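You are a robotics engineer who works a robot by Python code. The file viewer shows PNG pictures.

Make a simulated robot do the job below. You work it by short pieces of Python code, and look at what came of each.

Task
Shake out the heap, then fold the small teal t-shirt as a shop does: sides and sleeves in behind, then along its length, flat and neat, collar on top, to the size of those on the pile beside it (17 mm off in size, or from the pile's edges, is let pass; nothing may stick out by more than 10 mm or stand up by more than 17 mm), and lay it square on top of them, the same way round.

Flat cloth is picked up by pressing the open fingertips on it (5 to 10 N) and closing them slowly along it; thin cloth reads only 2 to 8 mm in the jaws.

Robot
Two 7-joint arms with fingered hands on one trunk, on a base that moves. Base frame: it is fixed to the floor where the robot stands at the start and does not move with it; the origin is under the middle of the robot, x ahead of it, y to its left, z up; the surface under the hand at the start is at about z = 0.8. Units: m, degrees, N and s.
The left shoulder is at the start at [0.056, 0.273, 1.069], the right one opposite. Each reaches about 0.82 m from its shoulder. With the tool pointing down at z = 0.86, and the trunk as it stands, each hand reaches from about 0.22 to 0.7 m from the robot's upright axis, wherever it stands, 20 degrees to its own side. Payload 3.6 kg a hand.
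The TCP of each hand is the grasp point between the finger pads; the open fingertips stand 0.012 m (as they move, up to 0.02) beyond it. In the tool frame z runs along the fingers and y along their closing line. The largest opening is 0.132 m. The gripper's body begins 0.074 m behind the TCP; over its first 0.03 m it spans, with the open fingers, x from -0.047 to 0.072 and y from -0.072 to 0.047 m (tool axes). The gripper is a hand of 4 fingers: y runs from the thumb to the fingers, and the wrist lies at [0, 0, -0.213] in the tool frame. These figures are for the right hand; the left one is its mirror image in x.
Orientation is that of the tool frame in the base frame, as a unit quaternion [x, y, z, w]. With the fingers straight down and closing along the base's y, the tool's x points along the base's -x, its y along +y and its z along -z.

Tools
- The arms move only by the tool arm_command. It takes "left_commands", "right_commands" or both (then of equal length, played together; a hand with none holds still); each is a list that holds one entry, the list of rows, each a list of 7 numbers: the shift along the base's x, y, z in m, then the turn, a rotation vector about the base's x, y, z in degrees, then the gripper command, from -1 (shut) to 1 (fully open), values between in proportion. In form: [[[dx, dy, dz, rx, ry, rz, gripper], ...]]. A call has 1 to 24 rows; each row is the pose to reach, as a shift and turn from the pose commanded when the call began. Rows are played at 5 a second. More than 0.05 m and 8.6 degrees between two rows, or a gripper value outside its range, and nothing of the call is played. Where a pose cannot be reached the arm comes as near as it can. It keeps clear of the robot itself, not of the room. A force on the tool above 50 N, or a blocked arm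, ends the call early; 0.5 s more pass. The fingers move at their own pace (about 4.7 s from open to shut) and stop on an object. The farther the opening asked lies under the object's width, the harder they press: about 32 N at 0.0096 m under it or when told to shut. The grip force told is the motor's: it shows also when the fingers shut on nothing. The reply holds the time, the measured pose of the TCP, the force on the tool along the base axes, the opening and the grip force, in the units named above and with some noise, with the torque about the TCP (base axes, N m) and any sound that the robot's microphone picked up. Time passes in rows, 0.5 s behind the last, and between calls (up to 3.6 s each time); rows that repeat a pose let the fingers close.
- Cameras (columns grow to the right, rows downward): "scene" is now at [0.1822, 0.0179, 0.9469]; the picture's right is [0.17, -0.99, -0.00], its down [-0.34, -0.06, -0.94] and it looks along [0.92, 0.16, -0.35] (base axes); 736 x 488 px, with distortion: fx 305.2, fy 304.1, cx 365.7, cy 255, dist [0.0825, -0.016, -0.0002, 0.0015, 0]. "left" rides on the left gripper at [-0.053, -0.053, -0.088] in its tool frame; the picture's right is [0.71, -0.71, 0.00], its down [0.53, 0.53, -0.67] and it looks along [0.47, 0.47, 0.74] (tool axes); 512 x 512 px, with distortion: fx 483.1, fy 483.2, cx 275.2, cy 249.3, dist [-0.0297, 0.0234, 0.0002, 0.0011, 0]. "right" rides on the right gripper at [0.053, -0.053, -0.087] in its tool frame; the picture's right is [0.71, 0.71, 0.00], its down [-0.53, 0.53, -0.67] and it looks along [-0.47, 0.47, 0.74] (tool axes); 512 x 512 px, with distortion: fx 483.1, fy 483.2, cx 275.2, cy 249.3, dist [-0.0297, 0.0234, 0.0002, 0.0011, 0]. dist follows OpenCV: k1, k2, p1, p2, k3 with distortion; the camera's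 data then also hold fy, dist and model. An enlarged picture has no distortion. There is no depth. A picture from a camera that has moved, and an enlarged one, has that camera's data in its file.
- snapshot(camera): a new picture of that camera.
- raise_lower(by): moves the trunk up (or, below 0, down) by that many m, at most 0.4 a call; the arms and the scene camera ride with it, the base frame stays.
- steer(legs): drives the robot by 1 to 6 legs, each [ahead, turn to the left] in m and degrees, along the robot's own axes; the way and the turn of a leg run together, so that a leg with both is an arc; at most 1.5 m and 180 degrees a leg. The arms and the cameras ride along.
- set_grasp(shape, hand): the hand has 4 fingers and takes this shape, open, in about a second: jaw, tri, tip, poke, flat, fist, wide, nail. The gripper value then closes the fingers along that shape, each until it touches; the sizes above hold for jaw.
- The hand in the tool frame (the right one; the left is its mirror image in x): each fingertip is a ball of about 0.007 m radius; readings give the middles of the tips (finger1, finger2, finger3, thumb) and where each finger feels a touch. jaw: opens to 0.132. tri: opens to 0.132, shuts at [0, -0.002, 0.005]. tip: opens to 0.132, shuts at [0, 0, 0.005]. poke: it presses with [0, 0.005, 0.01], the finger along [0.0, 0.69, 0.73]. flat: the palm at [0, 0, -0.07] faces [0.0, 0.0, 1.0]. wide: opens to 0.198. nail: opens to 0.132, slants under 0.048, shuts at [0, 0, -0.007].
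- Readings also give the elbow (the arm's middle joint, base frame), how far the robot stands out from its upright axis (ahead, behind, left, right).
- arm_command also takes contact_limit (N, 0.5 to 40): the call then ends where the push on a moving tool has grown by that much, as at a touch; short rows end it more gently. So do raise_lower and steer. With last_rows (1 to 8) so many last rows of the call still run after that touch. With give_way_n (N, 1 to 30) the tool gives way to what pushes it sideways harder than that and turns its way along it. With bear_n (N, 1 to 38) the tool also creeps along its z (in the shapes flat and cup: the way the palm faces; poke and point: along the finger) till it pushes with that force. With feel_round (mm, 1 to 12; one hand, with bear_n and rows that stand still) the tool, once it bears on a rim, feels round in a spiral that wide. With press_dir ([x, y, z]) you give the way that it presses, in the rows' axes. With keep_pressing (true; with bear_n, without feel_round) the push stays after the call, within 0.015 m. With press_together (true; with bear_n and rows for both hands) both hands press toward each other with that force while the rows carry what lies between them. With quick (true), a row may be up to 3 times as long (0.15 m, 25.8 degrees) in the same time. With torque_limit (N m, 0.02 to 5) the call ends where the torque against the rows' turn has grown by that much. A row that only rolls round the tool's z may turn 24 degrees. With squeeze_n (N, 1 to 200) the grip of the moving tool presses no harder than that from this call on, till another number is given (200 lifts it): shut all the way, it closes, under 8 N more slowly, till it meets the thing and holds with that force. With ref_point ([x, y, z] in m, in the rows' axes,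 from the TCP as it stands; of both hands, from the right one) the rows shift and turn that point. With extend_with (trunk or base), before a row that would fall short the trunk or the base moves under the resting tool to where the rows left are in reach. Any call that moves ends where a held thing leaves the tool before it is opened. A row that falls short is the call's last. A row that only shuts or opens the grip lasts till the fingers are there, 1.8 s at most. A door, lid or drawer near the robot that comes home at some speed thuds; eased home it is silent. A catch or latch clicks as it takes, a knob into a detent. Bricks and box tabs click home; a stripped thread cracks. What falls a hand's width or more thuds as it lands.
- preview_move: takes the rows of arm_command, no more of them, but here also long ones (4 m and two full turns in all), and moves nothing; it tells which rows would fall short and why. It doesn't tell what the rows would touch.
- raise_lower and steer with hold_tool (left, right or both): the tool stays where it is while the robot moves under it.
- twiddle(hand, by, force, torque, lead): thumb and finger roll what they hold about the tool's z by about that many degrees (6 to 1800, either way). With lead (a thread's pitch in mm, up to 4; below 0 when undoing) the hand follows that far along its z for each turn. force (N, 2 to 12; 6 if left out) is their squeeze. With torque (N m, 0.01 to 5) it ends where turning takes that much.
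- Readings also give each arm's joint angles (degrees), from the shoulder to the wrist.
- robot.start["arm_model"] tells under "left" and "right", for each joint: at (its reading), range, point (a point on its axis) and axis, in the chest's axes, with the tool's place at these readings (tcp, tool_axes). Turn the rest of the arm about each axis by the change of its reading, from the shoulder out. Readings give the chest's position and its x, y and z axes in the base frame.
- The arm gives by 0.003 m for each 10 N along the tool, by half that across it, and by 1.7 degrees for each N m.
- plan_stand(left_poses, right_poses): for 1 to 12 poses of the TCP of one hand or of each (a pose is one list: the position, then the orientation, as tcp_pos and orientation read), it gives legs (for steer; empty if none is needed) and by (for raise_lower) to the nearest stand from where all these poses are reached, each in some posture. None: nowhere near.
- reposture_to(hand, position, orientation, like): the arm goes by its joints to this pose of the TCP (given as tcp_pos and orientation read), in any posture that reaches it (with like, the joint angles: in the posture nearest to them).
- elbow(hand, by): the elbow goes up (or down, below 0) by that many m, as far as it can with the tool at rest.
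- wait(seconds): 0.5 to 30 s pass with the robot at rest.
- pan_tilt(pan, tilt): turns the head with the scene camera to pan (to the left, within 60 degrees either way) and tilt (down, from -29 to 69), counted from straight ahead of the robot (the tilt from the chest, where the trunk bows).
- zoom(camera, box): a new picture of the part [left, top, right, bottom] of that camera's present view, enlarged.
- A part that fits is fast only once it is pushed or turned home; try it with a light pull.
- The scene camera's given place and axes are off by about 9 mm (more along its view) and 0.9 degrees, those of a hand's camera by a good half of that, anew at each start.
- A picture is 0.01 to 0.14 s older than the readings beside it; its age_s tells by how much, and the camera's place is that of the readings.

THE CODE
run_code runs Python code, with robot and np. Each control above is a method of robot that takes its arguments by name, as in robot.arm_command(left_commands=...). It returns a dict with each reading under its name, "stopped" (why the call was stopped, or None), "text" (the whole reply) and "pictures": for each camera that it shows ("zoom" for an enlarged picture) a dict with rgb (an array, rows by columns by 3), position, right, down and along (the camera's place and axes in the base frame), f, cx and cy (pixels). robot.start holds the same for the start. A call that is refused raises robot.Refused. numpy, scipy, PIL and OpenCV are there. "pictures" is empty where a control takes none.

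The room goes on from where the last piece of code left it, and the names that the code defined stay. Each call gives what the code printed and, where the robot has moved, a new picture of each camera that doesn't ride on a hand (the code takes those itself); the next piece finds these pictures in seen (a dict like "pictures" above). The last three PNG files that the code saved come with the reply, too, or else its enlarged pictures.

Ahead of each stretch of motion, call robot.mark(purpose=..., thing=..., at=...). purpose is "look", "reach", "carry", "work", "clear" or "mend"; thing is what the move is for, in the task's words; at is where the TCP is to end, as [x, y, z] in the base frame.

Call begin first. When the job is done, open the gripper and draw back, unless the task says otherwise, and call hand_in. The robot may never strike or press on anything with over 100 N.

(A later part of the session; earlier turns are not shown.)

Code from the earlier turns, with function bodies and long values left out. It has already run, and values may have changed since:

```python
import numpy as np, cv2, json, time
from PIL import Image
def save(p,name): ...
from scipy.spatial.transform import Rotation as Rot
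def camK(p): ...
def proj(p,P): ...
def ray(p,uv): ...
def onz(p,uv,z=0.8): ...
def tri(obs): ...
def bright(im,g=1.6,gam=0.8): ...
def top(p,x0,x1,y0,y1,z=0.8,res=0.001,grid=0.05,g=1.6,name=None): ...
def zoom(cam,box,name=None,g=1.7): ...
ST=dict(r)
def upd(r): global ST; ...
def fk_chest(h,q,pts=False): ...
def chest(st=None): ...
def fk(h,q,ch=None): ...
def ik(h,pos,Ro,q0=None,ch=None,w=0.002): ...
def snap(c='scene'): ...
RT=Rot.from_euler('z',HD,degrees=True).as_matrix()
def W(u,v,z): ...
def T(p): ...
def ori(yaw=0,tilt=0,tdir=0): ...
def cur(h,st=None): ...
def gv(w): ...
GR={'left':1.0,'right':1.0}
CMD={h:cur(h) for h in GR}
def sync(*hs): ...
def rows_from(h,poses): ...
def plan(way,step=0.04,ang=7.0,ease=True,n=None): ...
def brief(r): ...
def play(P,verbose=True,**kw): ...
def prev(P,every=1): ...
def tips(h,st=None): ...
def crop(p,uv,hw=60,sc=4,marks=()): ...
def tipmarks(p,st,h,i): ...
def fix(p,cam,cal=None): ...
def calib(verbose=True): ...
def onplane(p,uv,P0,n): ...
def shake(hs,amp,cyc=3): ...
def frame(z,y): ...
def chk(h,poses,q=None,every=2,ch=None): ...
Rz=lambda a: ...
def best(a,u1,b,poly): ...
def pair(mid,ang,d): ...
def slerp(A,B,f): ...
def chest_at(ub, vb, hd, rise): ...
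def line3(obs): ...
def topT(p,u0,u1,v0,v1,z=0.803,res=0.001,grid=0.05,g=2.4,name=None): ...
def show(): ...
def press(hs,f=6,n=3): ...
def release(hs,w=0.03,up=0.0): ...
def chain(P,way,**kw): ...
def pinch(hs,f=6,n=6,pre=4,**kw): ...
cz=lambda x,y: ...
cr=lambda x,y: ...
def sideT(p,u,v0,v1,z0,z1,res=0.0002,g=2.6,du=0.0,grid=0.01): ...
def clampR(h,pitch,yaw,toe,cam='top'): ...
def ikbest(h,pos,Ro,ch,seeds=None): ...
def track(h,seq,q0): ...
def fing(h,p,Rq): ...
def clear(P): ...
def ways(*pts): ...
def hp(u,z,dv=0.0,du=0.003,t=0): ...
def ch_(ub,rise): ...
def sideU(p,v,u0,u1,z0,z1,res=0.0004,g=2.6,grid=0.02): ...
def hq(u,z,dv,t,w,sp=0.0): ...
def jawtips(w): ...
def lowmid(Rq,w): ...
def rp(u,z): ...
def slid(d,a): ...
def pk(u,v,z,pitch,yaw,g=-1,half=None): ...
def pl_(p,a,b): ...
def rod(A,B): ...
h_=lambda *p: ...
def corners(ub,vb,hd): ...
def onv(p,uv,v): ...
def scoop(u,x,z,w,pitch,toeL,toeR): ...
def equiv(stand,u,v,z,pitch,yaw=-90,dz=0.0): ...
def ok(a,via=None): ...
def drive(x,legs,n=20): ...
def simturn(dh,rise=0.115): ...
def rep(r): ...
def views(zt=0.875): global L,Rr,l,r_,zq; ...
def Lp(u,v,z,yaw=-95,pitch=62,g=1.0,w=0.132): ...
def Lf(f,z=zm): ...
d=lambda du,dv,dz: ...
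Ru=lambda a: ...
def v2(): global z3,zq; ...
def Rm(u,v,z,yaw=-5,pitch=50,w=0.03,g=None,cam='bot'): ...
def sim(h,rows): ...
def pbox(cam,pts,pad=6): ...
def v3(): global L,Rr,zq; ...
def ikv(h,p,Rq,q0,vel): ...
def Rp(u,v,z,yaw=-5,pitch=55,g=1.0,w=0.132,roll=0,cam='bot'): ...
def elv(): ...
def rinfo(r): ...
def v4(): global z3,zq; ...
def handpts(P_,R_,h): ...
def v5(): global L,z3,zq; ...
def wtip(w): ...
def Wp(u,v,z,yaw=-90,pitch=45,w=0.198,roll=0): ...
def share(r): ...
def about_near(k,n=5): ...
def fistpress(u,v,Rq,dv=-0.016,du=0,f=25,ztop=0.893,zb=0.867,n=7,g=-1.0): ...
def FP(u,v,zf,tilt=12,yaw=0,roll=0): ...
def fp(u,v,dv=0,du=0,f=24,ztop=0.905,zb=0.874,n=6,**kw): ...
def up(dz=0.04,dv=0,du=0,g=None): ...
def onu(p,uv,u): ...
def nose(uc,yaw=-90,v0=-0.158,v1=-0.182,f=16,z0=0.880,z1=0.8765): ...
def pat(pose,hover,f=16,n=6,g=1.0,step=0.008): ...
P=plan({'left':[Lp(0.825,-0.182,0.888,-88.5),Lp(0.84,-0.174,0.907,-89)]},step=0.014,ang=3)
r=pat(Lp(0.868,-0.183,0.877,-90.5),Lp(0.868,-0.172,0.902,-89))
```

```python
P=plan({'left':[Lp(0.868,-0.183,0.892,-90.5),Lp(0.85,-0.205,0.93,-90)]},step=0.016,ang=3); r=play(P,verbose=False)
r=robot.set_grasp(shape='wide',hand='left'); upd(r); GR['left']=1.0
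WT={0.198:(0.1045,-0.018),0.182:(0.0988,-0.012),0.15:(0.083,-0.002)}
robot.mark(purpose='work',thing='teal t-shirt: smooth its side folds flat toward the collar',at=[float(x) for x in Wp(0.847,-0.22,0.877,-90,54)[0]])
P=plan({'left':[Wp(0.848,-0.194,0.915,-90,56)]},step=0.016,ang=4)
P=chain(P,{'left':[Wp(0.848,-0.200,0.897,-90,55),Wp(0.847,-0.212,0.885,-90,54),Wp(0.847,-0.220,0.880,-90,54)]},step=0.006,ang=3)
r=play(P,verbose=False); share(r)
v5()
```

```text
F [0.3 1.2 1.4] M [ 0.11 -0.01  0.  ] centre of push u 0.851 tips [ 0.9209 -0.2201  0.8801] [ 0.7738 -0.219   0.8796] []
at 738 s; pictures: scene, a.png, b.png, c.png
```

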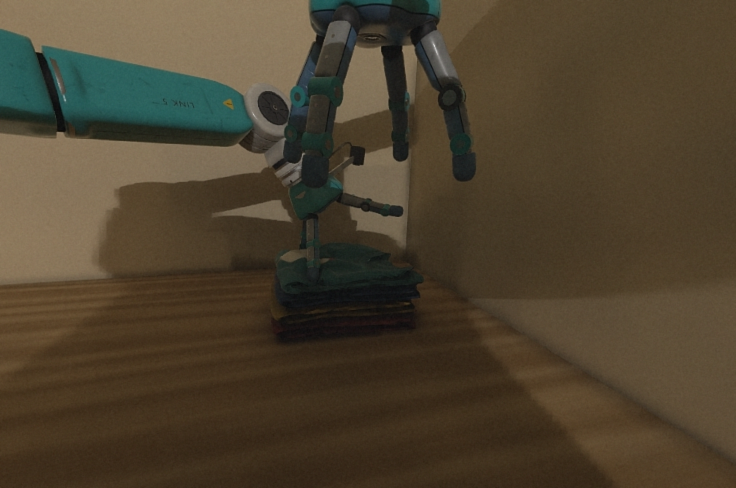

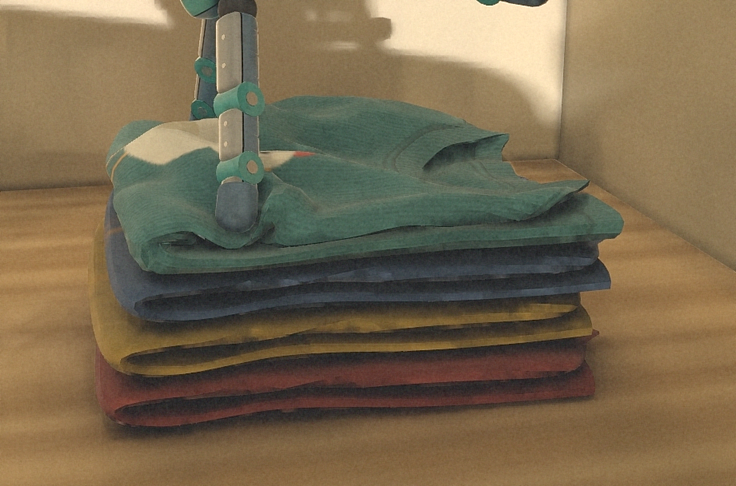

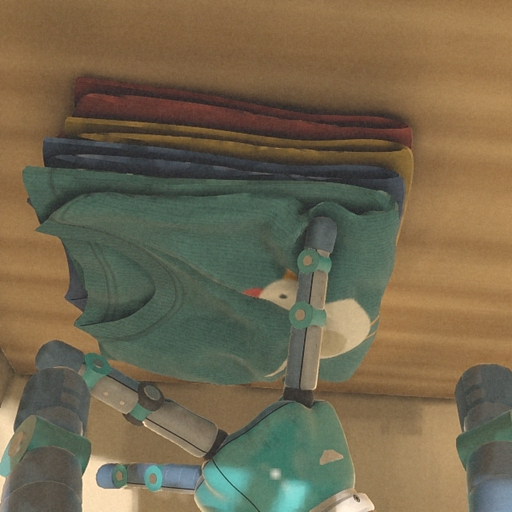

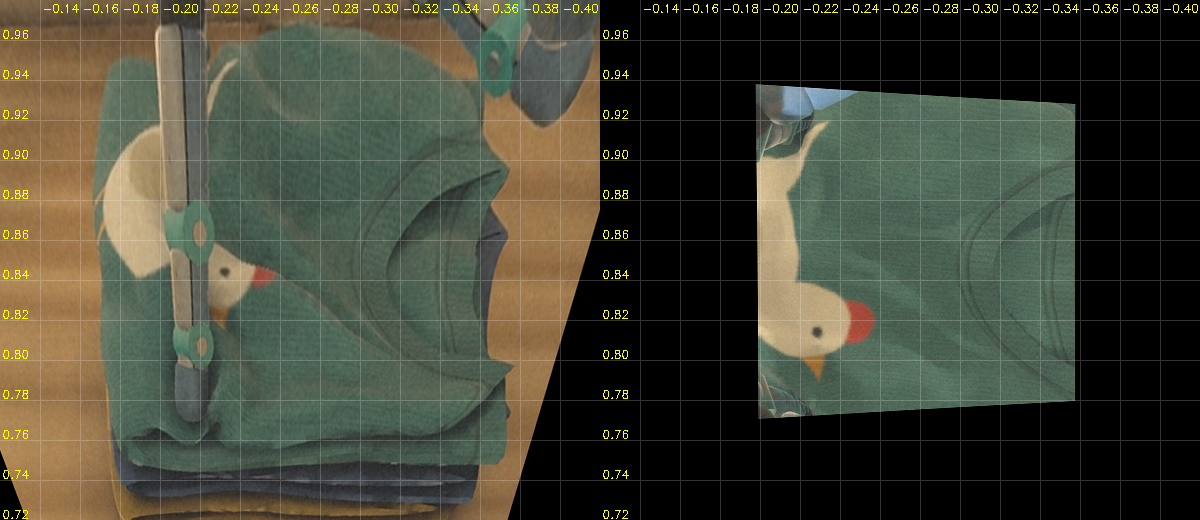

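```python
z4=fix(zoom('scene',[270,250,350,303],'a.png',2.3),'scene')
z5=fix(zoom('right',[260,160,390,290],'b.png',2.6),'right')
```

```text
at 738 s; pictures: a.png, b.png
```

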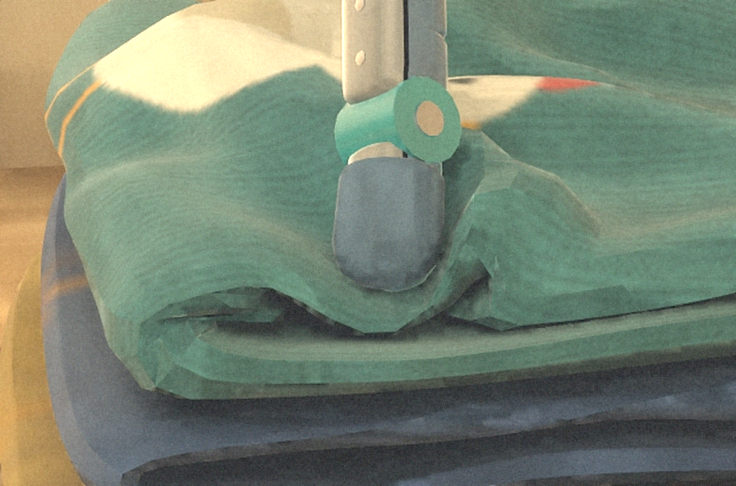

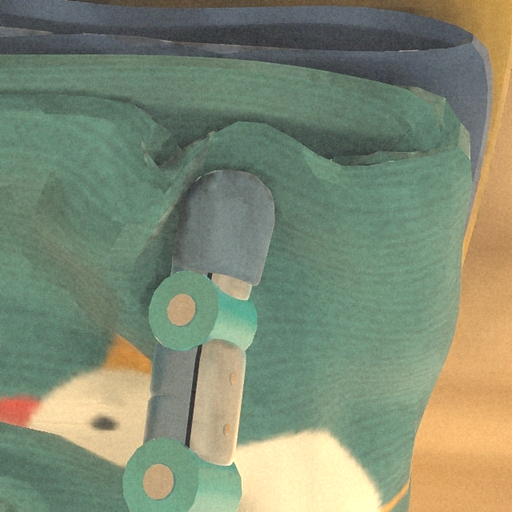

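```python
def bear(f=18,n=6):
    p,R_=CMD['left']
    r=play({'left':[(p,R_,GR['left'])]*n},bear_n=f,press_dir=[0,0,-1],verbose=False); share(r)
    pc,_=cur('left'); CMD['left']=(pc-np.array([0,0,0.00055*r['left_contact_force'][2]]),R_)
    return r
r=bear(18)
P=plan({'left':[Wp(0.847,-0.219,0.895,-90,54),Wp(0.848,-0.226,0.911,-90,52),Wp(0.848,-0.236,0.908,-90,51)]},step=0.012,ang=4)
r=play(P,verbose=False)
v5()
```

```text
F [ 1.4 -2.6 16. ] M [ 1.    0.2  -0.07] centre of push u 0.831 tips [ 0.9208 -0.2187  0.8744] [ 0.7731 -0.2189  0.8733] []
at 741 s; pictures: scene, a.png, b.png, c.png
```

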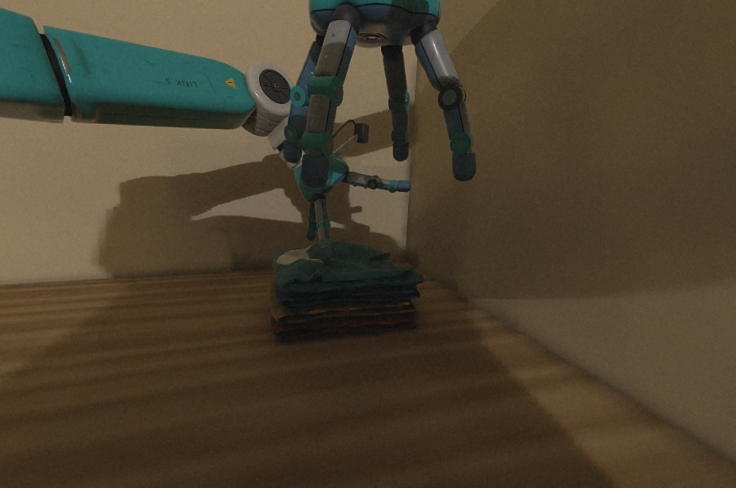

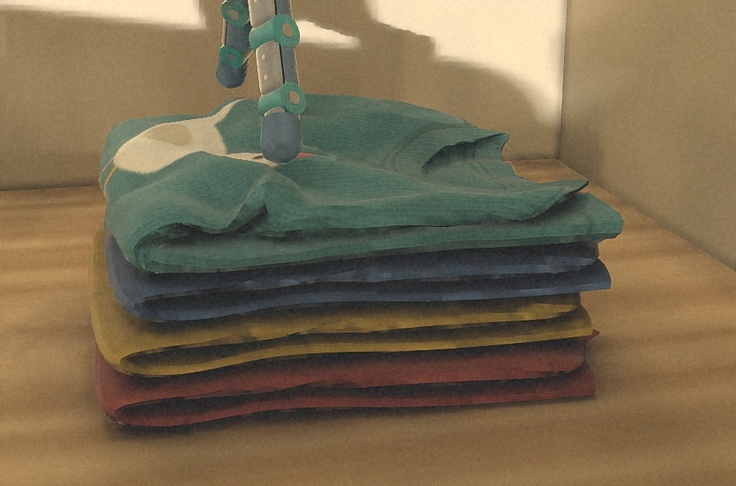

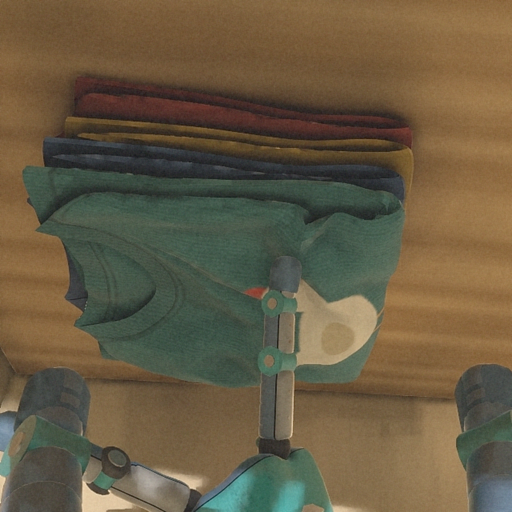

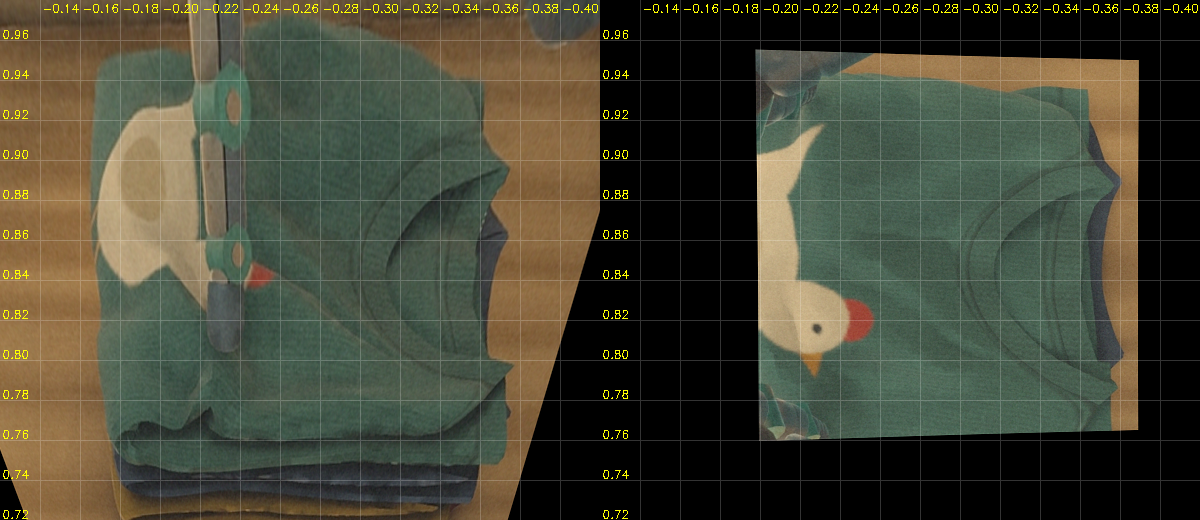

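```python
P=plan({'left':[Wp(0.848,-0.236,0.897,-90,51),Wp(0.847,-0.246,0.886,-90,50),Wp(0.847,-0.254,0.880,-90,50)]},step=0.006,ang=3)
r=play(P,verbose=False); share(r)
z4=fix(zoom('scene',[270,240,400,326],'a.png',2.0),'scene')
z5=fix(zoom('right',[180,150,380,350],'b.png',2.3),'right')
```

```text
F [0.2 0.5 1.1] M [ 0.07  0.   -0.01] centre of push u 0.841 tips [ 0.9213 -0.2538  0.8797] [ 0.775  -0.2544  0.88  ] []
at 743 s; pictures: scene, a.png, b.png
```

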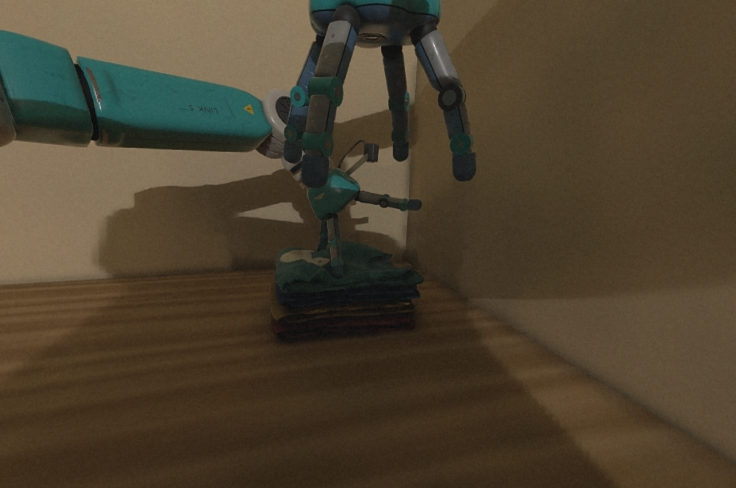

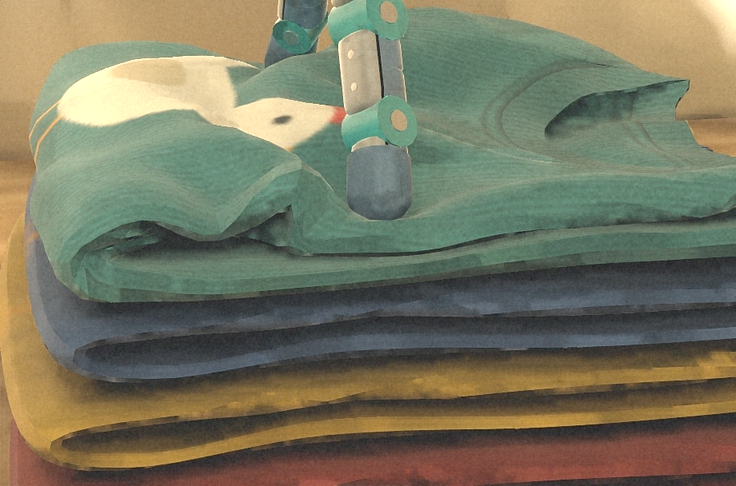

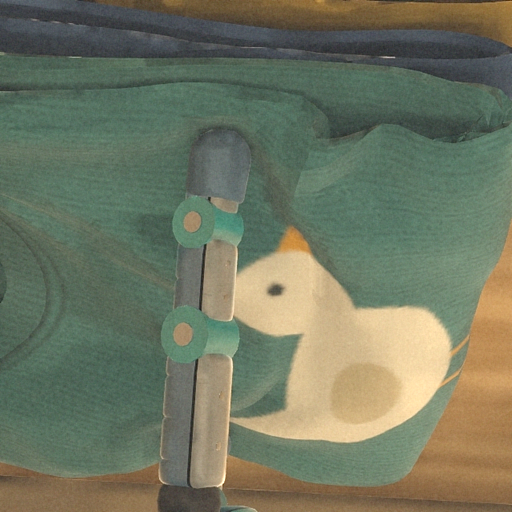

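```python
p,Rq=CMD['left']
r=play({'left':[(p,Rq,1.0)]*4+[(p+d(0,-0.0035*k,0),Rq,1.0) for k in (1,2,3,4)]},bear_n=5,press_dir=[0,0,-1],verbose=False); share(r)
v5()
z4=fix(zoom('scene',[270,240,400,326],'a.png',2.0),'scene')
```

```text
F [-0.  3.  4.] M [0.31 0.01 0.02] centre of push u 0.846 tips [ 0.9229 -0.2629  0.8762] [ 0.7737 -0.2652  0.8752] []
at 749 s; pictures: scene, b.png, c.png, a.png
```

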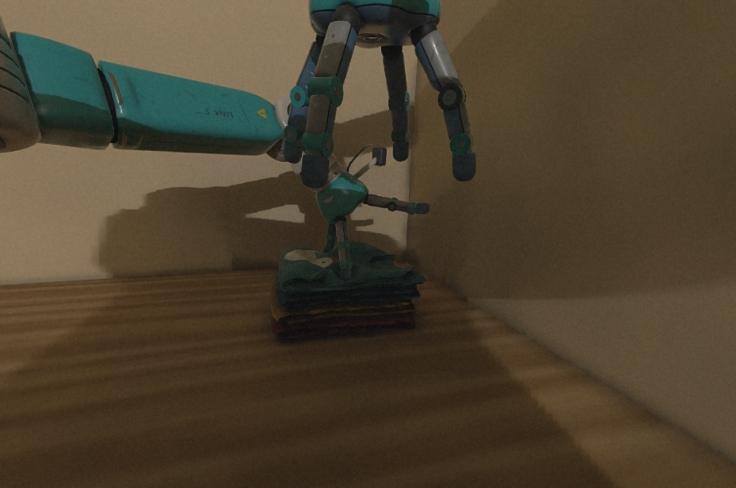

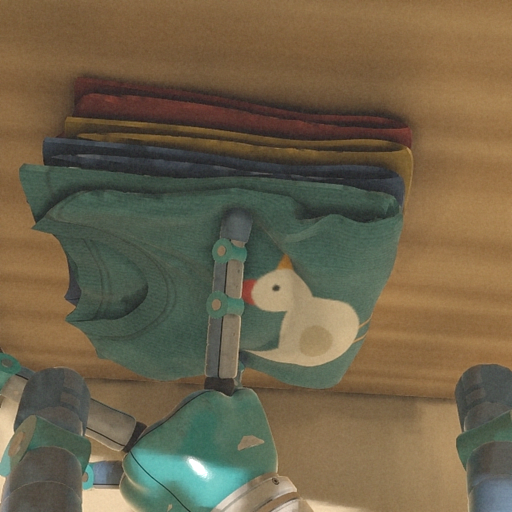

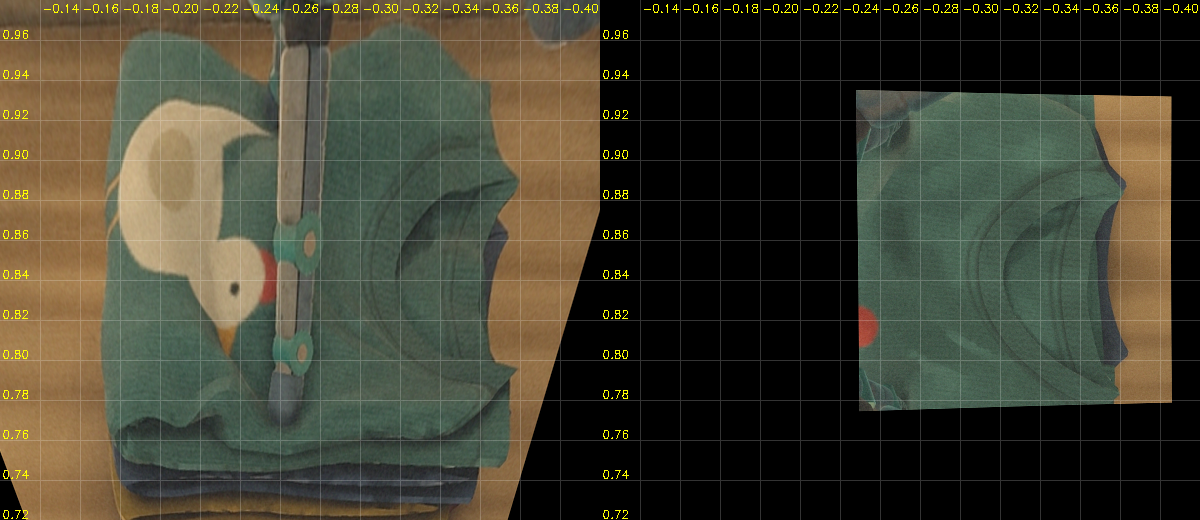

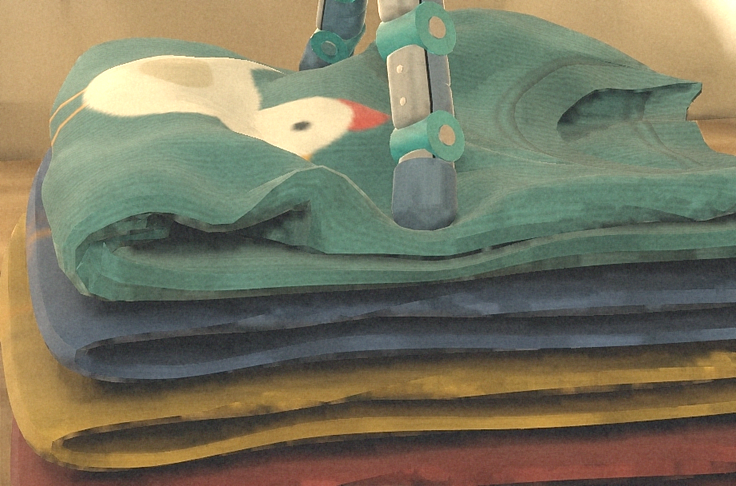

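```python
r=bear(16)
P=plan({'left':[Wp(0.847,-0.265,0.893,-90,50),Wp(0.847,-0.280,0.912,-90,47),Wp(0.847,-0.294,0.908,-90,46)]},step=0.014,ang=4)
P=chain(P,{'left':[Wp(0.847,-0.298,0.893,-90,45),Wp(0.847,-0.304,0.880,-90,45)]},step=0.007,ang=3)
r=play(P,verbose=False); share(r)
r=bear(16)
v5()
```

```text
F [-0.1  1.1 15.5] M [ 1.1   0.11 -0.03] centre of push u 0.841 tips [ 0.9226 -0.2625  0.8742] [ 0.7734 -0.2646  0.8734] []
F [-0.   0.7  1.5] M [ 0.07 -0.09  0.01] centre of push u 0.907 tips [ 0.9201 -0.3054  0.8803] [ 0.7731 -0.3067  0.8809] []
F [ 0.2 -1.6 13.7] M [ 0.78 -0.21  0.02] centre of push u 0.861 tips [ 0.9209 -0.3062  0.8753] [ 0.773  -0.3066  0.8731] []
at 759 s; pictures: scene, a.png, b.png, c.png
```

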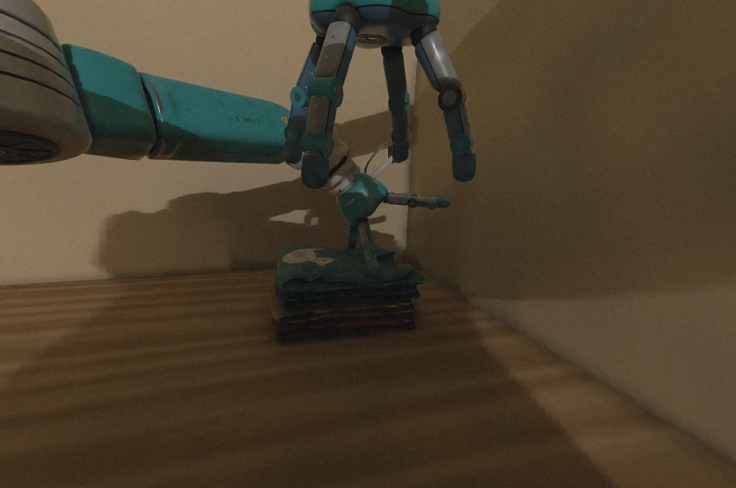

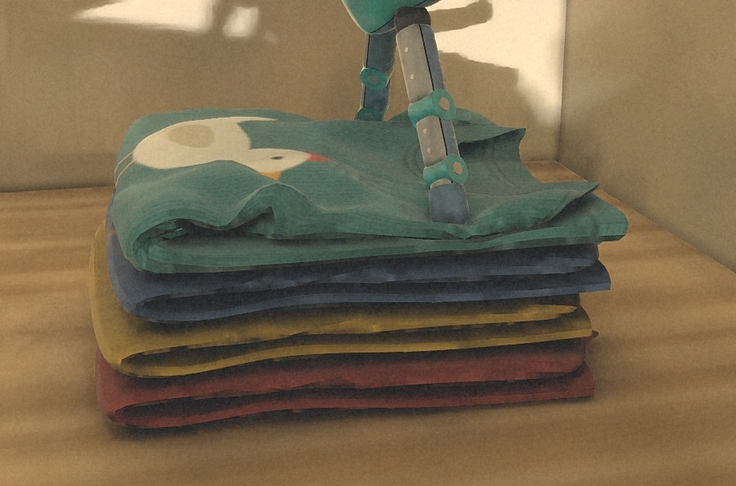

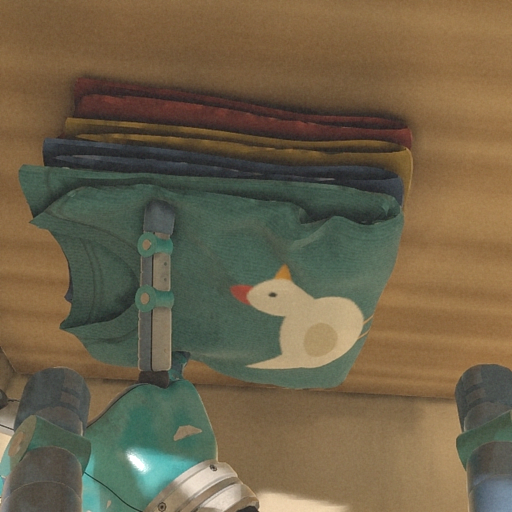

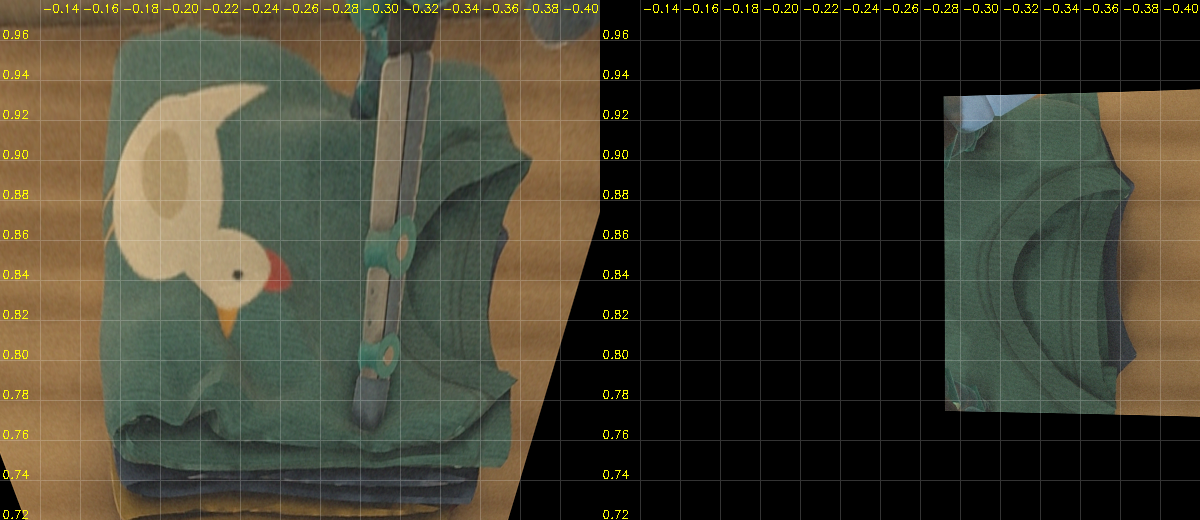

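```python
P=plan({'left':[Wp(0.847,-0.306,0.893,-90,45),Wp(0.847,-0.322,0.908,-92,42),Wp(0.847,-0.334,0.903,-94,40)]},step=0.014,ang=4)
P=chain(P,{'left':[Wp(0.847,-0.336,0.890,-94,40,roll=0.5),Wp(0.847,-0.338,0.880,-94,40,roll=0.5)]},step=0.007,ang=3)
r=prev(P)
if 'every row is in reach' in r['text']:
    r=play(P,verbose=False); share(r)
    rows=[Wp(0.847,-0.338,0.880,-94,40,roll=0.5)]*4+[Wp(0.847,-0.338-0.0014*k,0.880,-94+1.1*k,40,roll=0.5) for k in (1,2,3,4)]
    r=play({'left':rows},bear_n=5,press_dir=[0,0,-1],verbose=False); share(r)
    v5()
```

```text
every row is in reach
left fingertips at the last pose, as now bent (base frame): [[0.962, -0.314, 0.993], [0.958, -0.219, 0.879], [0.81, -0.229, 0.878], [0.814, -0.323, 0.993]]
F [-0.2  0.3  1.4] M [ 0.04 -0.09 -0.01] centre of push u 0.91 tips [ 0.9215 -0.3423  0.8799] [ 0.7749 -0.3322  0.8796] []
F [-0.2 -0.4  4.6] M [ 0.25 -0.12 -0.09] centre of push u 0.877 tips [ 0.9217 -0.3404  0.8749] [ 0.774  -0.3414  0.8738] []
at 764 s; pictures: scene, a.png, b.png, c.png
```

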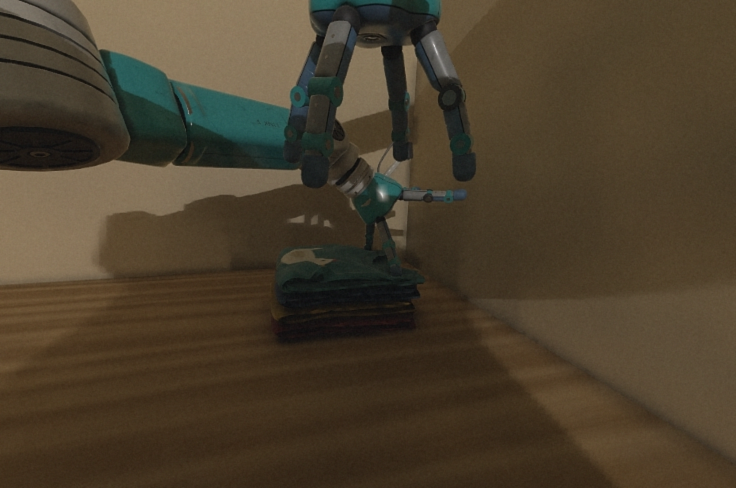

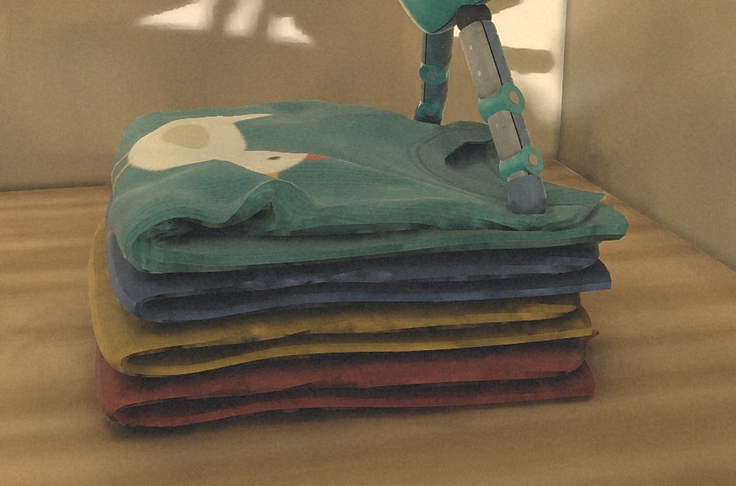

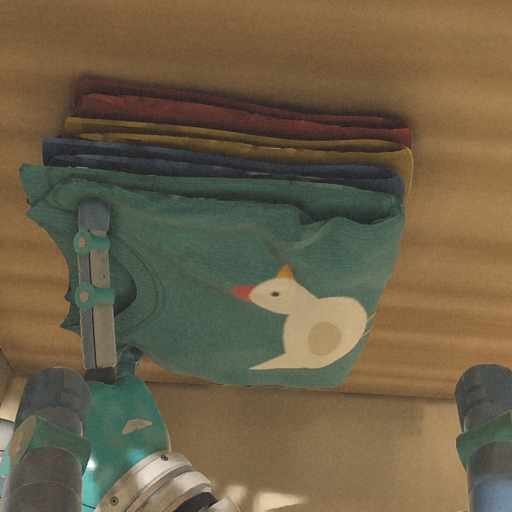

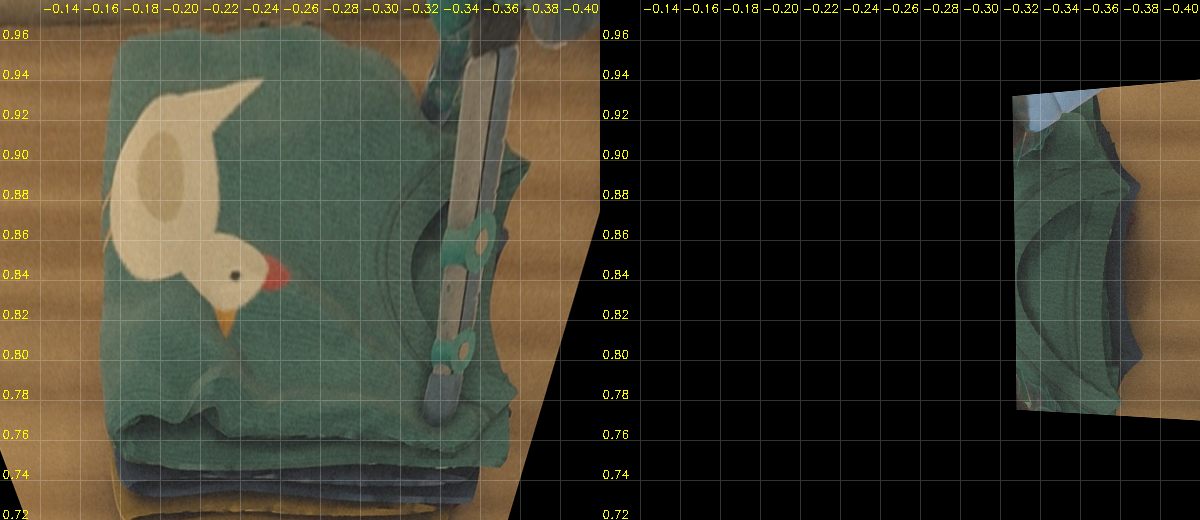

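```python
r=bear(14)
robot.mark(purpose='clear',thing='teal t-shirt',at=[float(x) for x in Wp(0.845,-0.225,0.99,-90,44)[0]])
P=plan({'left':[Wp(0.847,-0.342,0.897,-90,40),Wp(0.846,-0.30,0.945,-90,42),Wp(0.845,-0.225,0.99,-90,44)]},step=0.025,ang=4)
r=play(P,verbose=False)
v5()
z6=fix(zoom('left',[0,0,512,512],None,2.0),'left')
topT(z6,0.725,0.965,-0.41,-0.15,z=0.872,res=0.0003,grid=0.01,g=2.2,name='b.png'); print(T(z6['position']))
```

```text
F [ 0.6 -1.9 13.6] M [ 0.74 -0.07 -0.13] centre of push u 0.85 tips [ 0.9212 -0.3405  0.8734] [ 0.7735 -0.3415  0.8719] []
[ 0.8460044  -0.27825686  1.1437684 ]
at 768 s; pictures: scene, a.png, c.png, b.png
```

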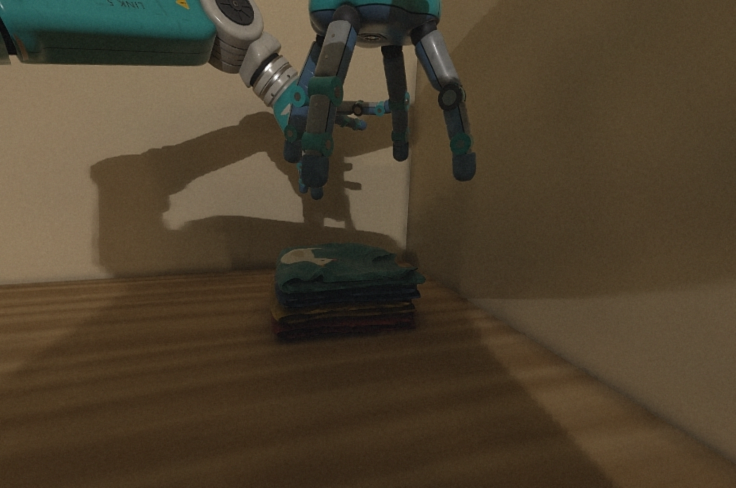

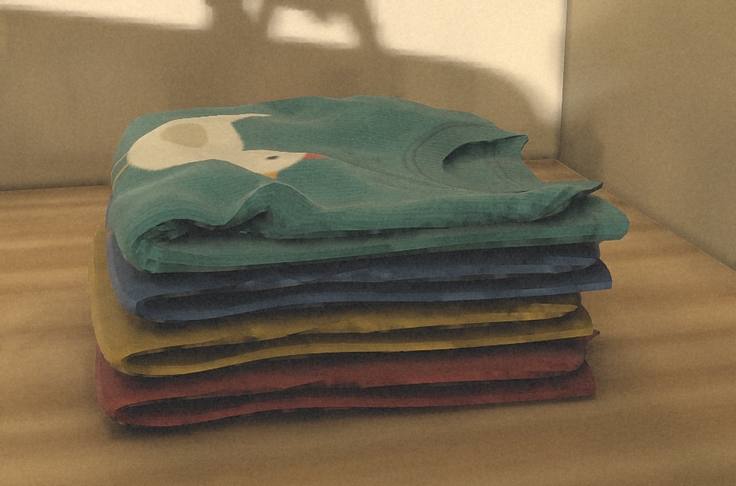

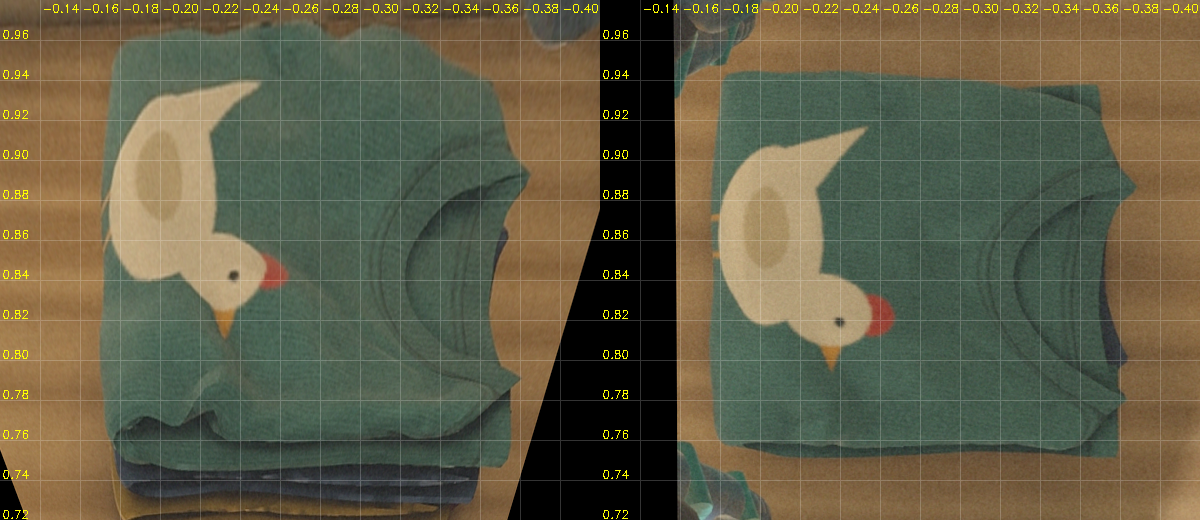

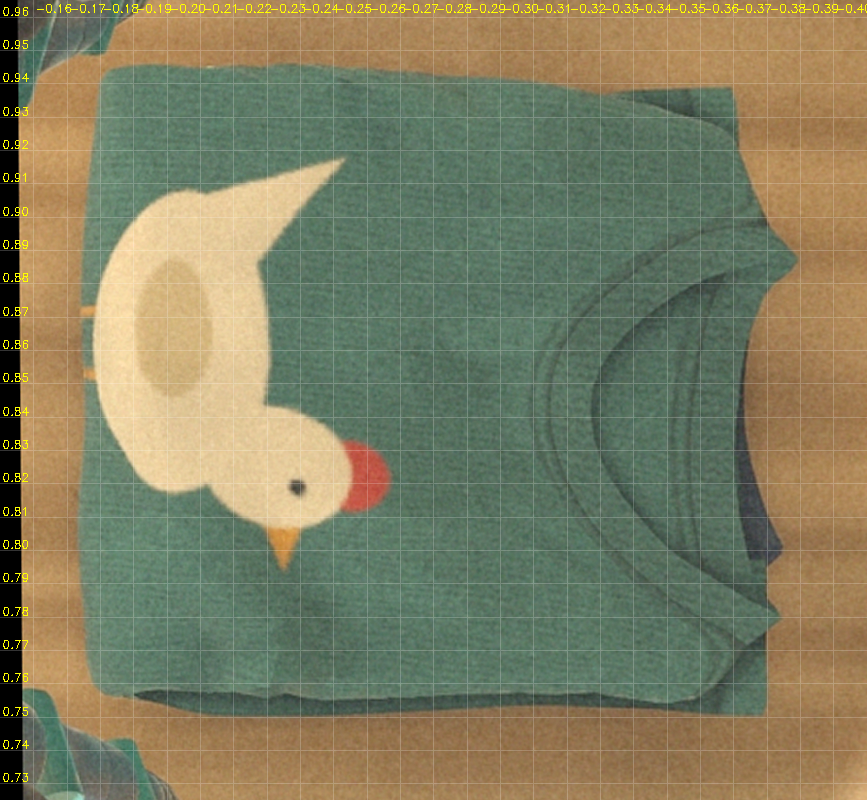

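```python
found=[]
def scan(name,o,depth=0):
    if isinstance(o,dict):
        if 'rgb' in o and 'position' in o: found.append((name,o)); return
        if depth<2:
            for k,v in list(o.items()):
                if isinstance(v,(dict,list,tuple)): scan(name+'.'+str(k),v,depth+1)
    elif isinstance(o,(list,tuple)) and depth<2 and len(o)<30:
        for i,v in enumerate(o):
            if isinstance(v,(dict,list,tuple)): scan(name+'[%d]'%i,v,depth+1)
for k,v in list(globals().items()):
    if not k.startswith('_') and k not in('found',) and isinstance(v,(dict,list,tuple)): scan(k,v)
seen_ids=set(); pics=[]
for n,o in found:
    if id(o['rgb']) in seen_ids: continue
    seen_ids.add(id(o['rgb'])); pics.append((n,o))
print(len(pics))
from PIL import ImageDraw
th=[]
for n,o in pics:
    im=Image.fromarray(bright(o['rgb'],1.7)); im.thumbnail((170,170)); c=Image.new('RGB',(170,170)); c.paste(im,(0,0)); ImageDraw.Draw(c).text((2,2),n,fill=(255,255,0)); th.append(np.array(c))
while len(th)%8: th.append(np.zeros((170,170,3),np.uint8))
Image.fromarray(np.vstack([np.hstack(th[i:i+8]) for i in range(0,len(th),8)])).save('a.png')
```

```text
170
at 768 s; pictures: none, as the robot has not moved
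```

```python
sel=[]
for n,o in pics:
    pos=T(np.array(o['position'])); al=RT.T@np.array(o['along'])
    c=np.array([0.84,-0.27,0.86])-pos; dist=np.linalg.norm(c); ang=np.degrees(np.arccos(c@al/dist))
    if ang<40 and dist<0.75: sel.append((n,o,pos,dist))
print(len(sel))
th=[]
for n,o,pos,dist in sel[:64]:
    im=Image.fromarray(bright(o['rgb'],1.7)); im.thumbnail((180,180)); c=Image.new('RGB',(180,180)); c.paste(im,(0,0)); ImageDraw.Draw(c).text((2,2),n+' %.2f'%dist,fill=(255,255,0)); th.append(np.array(c))
while len(th)%8: th.append(np.zeros((180,180,3),np.uint8))
Image.fromarray(np.vstack([np.hstack(th[i:i+8]) for i in range(0,len(th),8)])).save('b.png')
```

```text
20
at 768 s; pictures: b.png
```

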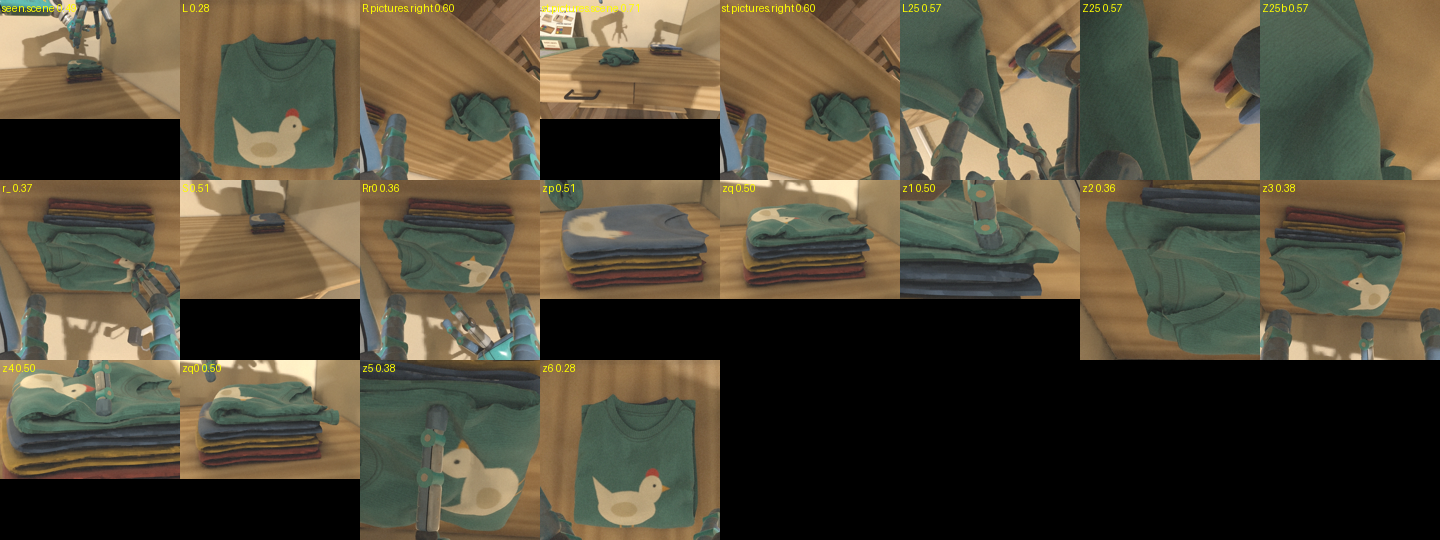

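```python
z6a=z6
Rq=clampR('left',18,-90,0,'top'); pp=W(0.846,-0.075,1.0)
robot.mark(purpose='look',thing='teal t-shirt on the pile: its width against the pile',at=[float(x) for x in pp])
P=plan({'left':[(pp,Rq,1.0)]},step=0.03,ang=5)
r=prev(P)
s=sim('left',P['left']); print(s[-1].round(2))
if 'every row is in reach' in r['text']:
    r=play(P)
    z7=fix(zoom('left',[40,40,512,512],'a.png',2.0),'left'); print(T(z7['position']),RT.T@z7['along'])
```

```text
every row is in reach
left fingertips at the last pose, as now bent (base frame): [[0.923, 0.039, 1.076], [0.917, 0.084, 0.936], [0.773, 0.061, 0.936], [0.776, 0.021, 1.077]]
[  40.13   66.05  -23.44   84.63  -48.2    56.87 -107.75    0.      0.61    0.29    1.02]
t=770.4 stopped=None
 left T=[ 0.8466 -0.0751  1.0009] F=[-0.1, 0.1, 0.3] w=0.1963 gf=0.1 q=[40.1, 66.5, -23.6, 84.8, -47.5, 56.5, -107.8] elbowT=[0.61 0.29 1.02]
 right T=[ 0.6171 -0.2447  1.0285] F=[0.1, 0.3, 0.0] w=0.1319 gf=0.0 q=[138.3, 21.6, -109.0, 85.9, 131.7, -61.6, 2.1] elbowT=[ 0.37 -0.42  1.33]
 > left joints allow a turn about the tool's z of: [70.0, -340.0]
 chest [ 0.219 -0.125  1.095]
[ 0.84683577 -0.01644193  1.09715652] [-0.00083    -0.50466355 -0.86330247]
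at 770 s; pictures: scene, a.png
```

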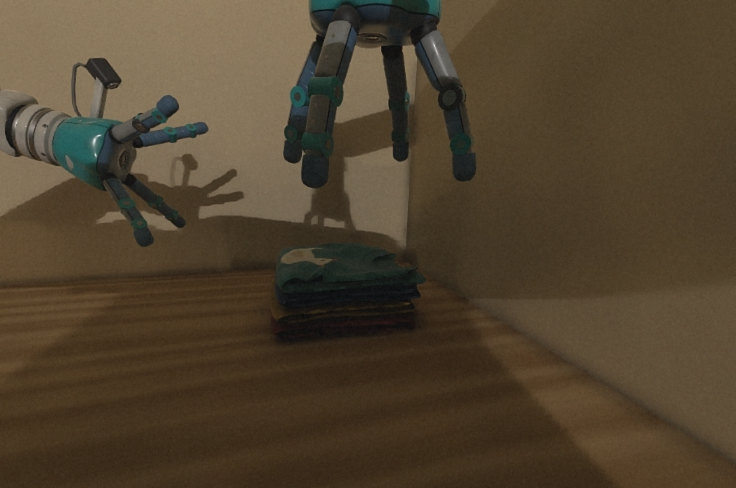

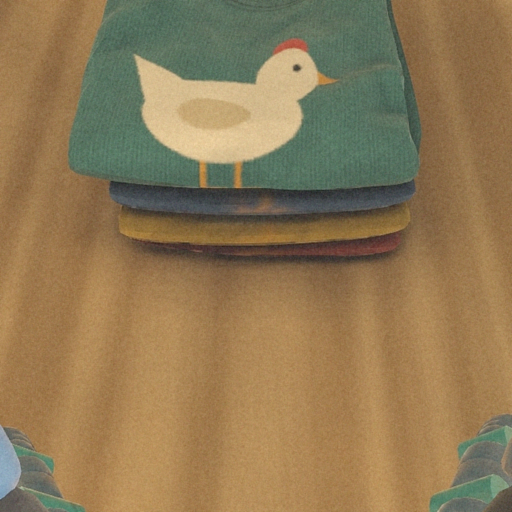

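```python
z7=fix(zoom('left',[60,0,460,400],None,2.0),'left')
z8=fix(zoom('left',[80,130,220,270],'b.png',2.4),'left')
z9=fix(zoom('left',[340,120,480,260],'c.png',2.4),'left')
im=sideU(z7,-0.177,0.73,0.965,0.80,0.91,res=0.00025,g=2.2,grid=0.01)
Image.fromarray(np.asarray(im)).save('a.png')
```

```text
at 770 s; pictures: b.png, c.png, a.png
```

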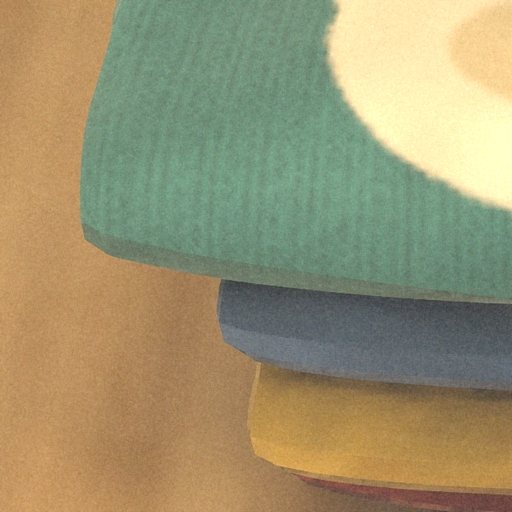

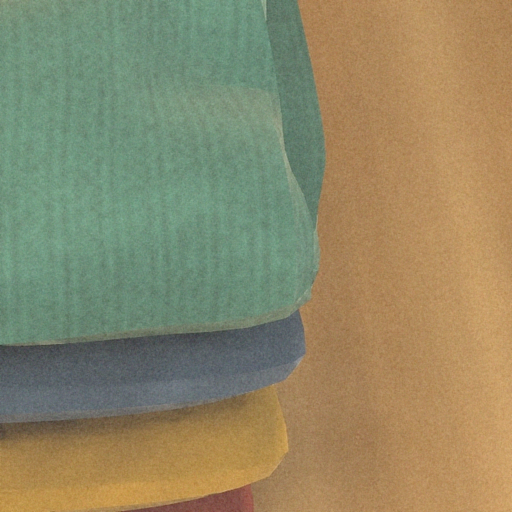

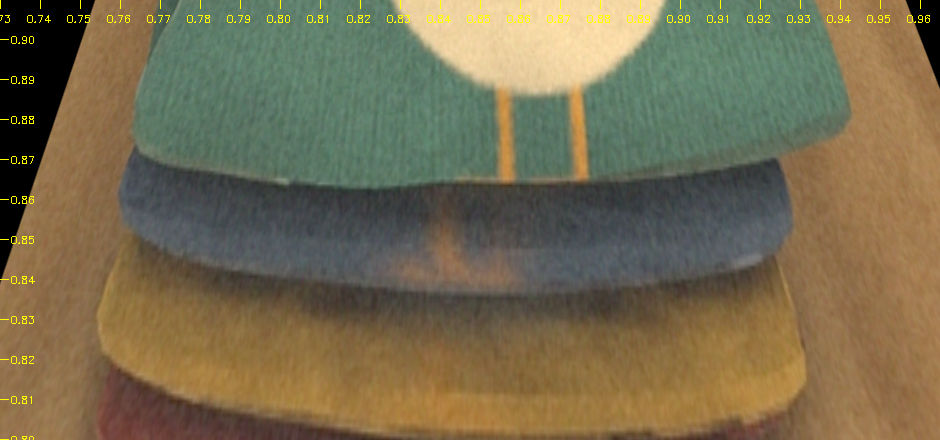

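```python
qn=np.array(ST['right_joint angles'],float); pr,Rr_=cur('right')
for tgt in ((0.52,-0.27,1.07),(0.52,-0.29,1.10),(0.54,-0.29,1.14)):
    for pit,ya in ((78,-10),(70,-15)):
        Rq=clampR('right',pit,ya,0,'bot')
        for ev in (-0.405,):
            q,e,el=ikv('right',W(*tgt),Rq,qn,ev); print(tgt,pit,q.round(0),round(e,4),el.round(3))
def NP(u,v,z,tilt=28,yaw=0,w=0.132):
    Rq=Rz(yaw)@Rot.from_rotvec(np.radians(-tilt)*(RT@np.array([0,1.,0]))).as_matrix()@clampR('left',90,-90,0,'top')
    o,_=lowmid(Rq,w)
    return (W(u,v,z)-o,Rq,gv(w))
p,Rq,_=NP(0.738,-0.26,0.869); print(RT.T@Rq[:,2],np.round([T(p+Rq@t) for t in jawtips(0.132)],3))
ql=np.array(ST['left_joint angles'],float)
for vv in (-0.26,-0.31):
    p,Rq,_=NP(0.738,vv,0.869); q,e=ik('left',p,Rq,np.array([88,35,-75,65,-85,70,-90.]))[:2]; print(q.round(0),e,T(fk('left',q)[2][3]).round(3),T(fk('left',q)[2][5]).round(3))
```

```text
(0.52, -0.27, 1.07) 78 [ 161.   31. -123.  110.  150.  -49.    8.] 0.0 [ 0.265 -0.405  1.415]
(0.52, -0.27, 1.07) 70 [ 162.   32. -120.  115.  137.  -44.   26.] 0.0 [ 0.255 -0.405  1.419]
(0.52, -0.29, 1.1) 78 [ 165.   33. -128.  108.  156.  -52.   -1.] 0.0 [ 0.242 -0.405  1.425]
(0.52, -0.29, 1.1) 70 [ 167.   34. -126.  114.  145.  -46.   16.] 0.0 [ 0.228 -0.405  1.429]
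(0.54, -0.29, 1.14) 78 [ 165.   33. -127.   98.  158.  -60.   -4.] 0.0 [ 0.245 -0.405  1.423]
(0.54, -0.29, 1.14) 70 [ 167.   34. -126.  105.  149.  -53.    9.] 0.0 [ 0.229 -0.405  1.429]
[ 0.46947156 -0.         -0.88294759] [[ 0.738 -0.208  0.869]
 [ 0.829 -0.208  0.917]
 [ 0.829 -0.312  0.917]
 [ 0.738 -0.312  0.869]]
[  93.   33.  -84.   84. -112.   83.  -37.] 6.897715965427579e-06 [0.67  0.025 1.134] [ 0.681 -0.26   1.086]
[  96.   23.  -86.   70. -109.   80.  -40.] 5.336387914909764e-06 [ 0.651 -0.026  1.135] [ 0.681 -0.31   1.086]
at 770 s; pictures: none, as the robot has not moved
```

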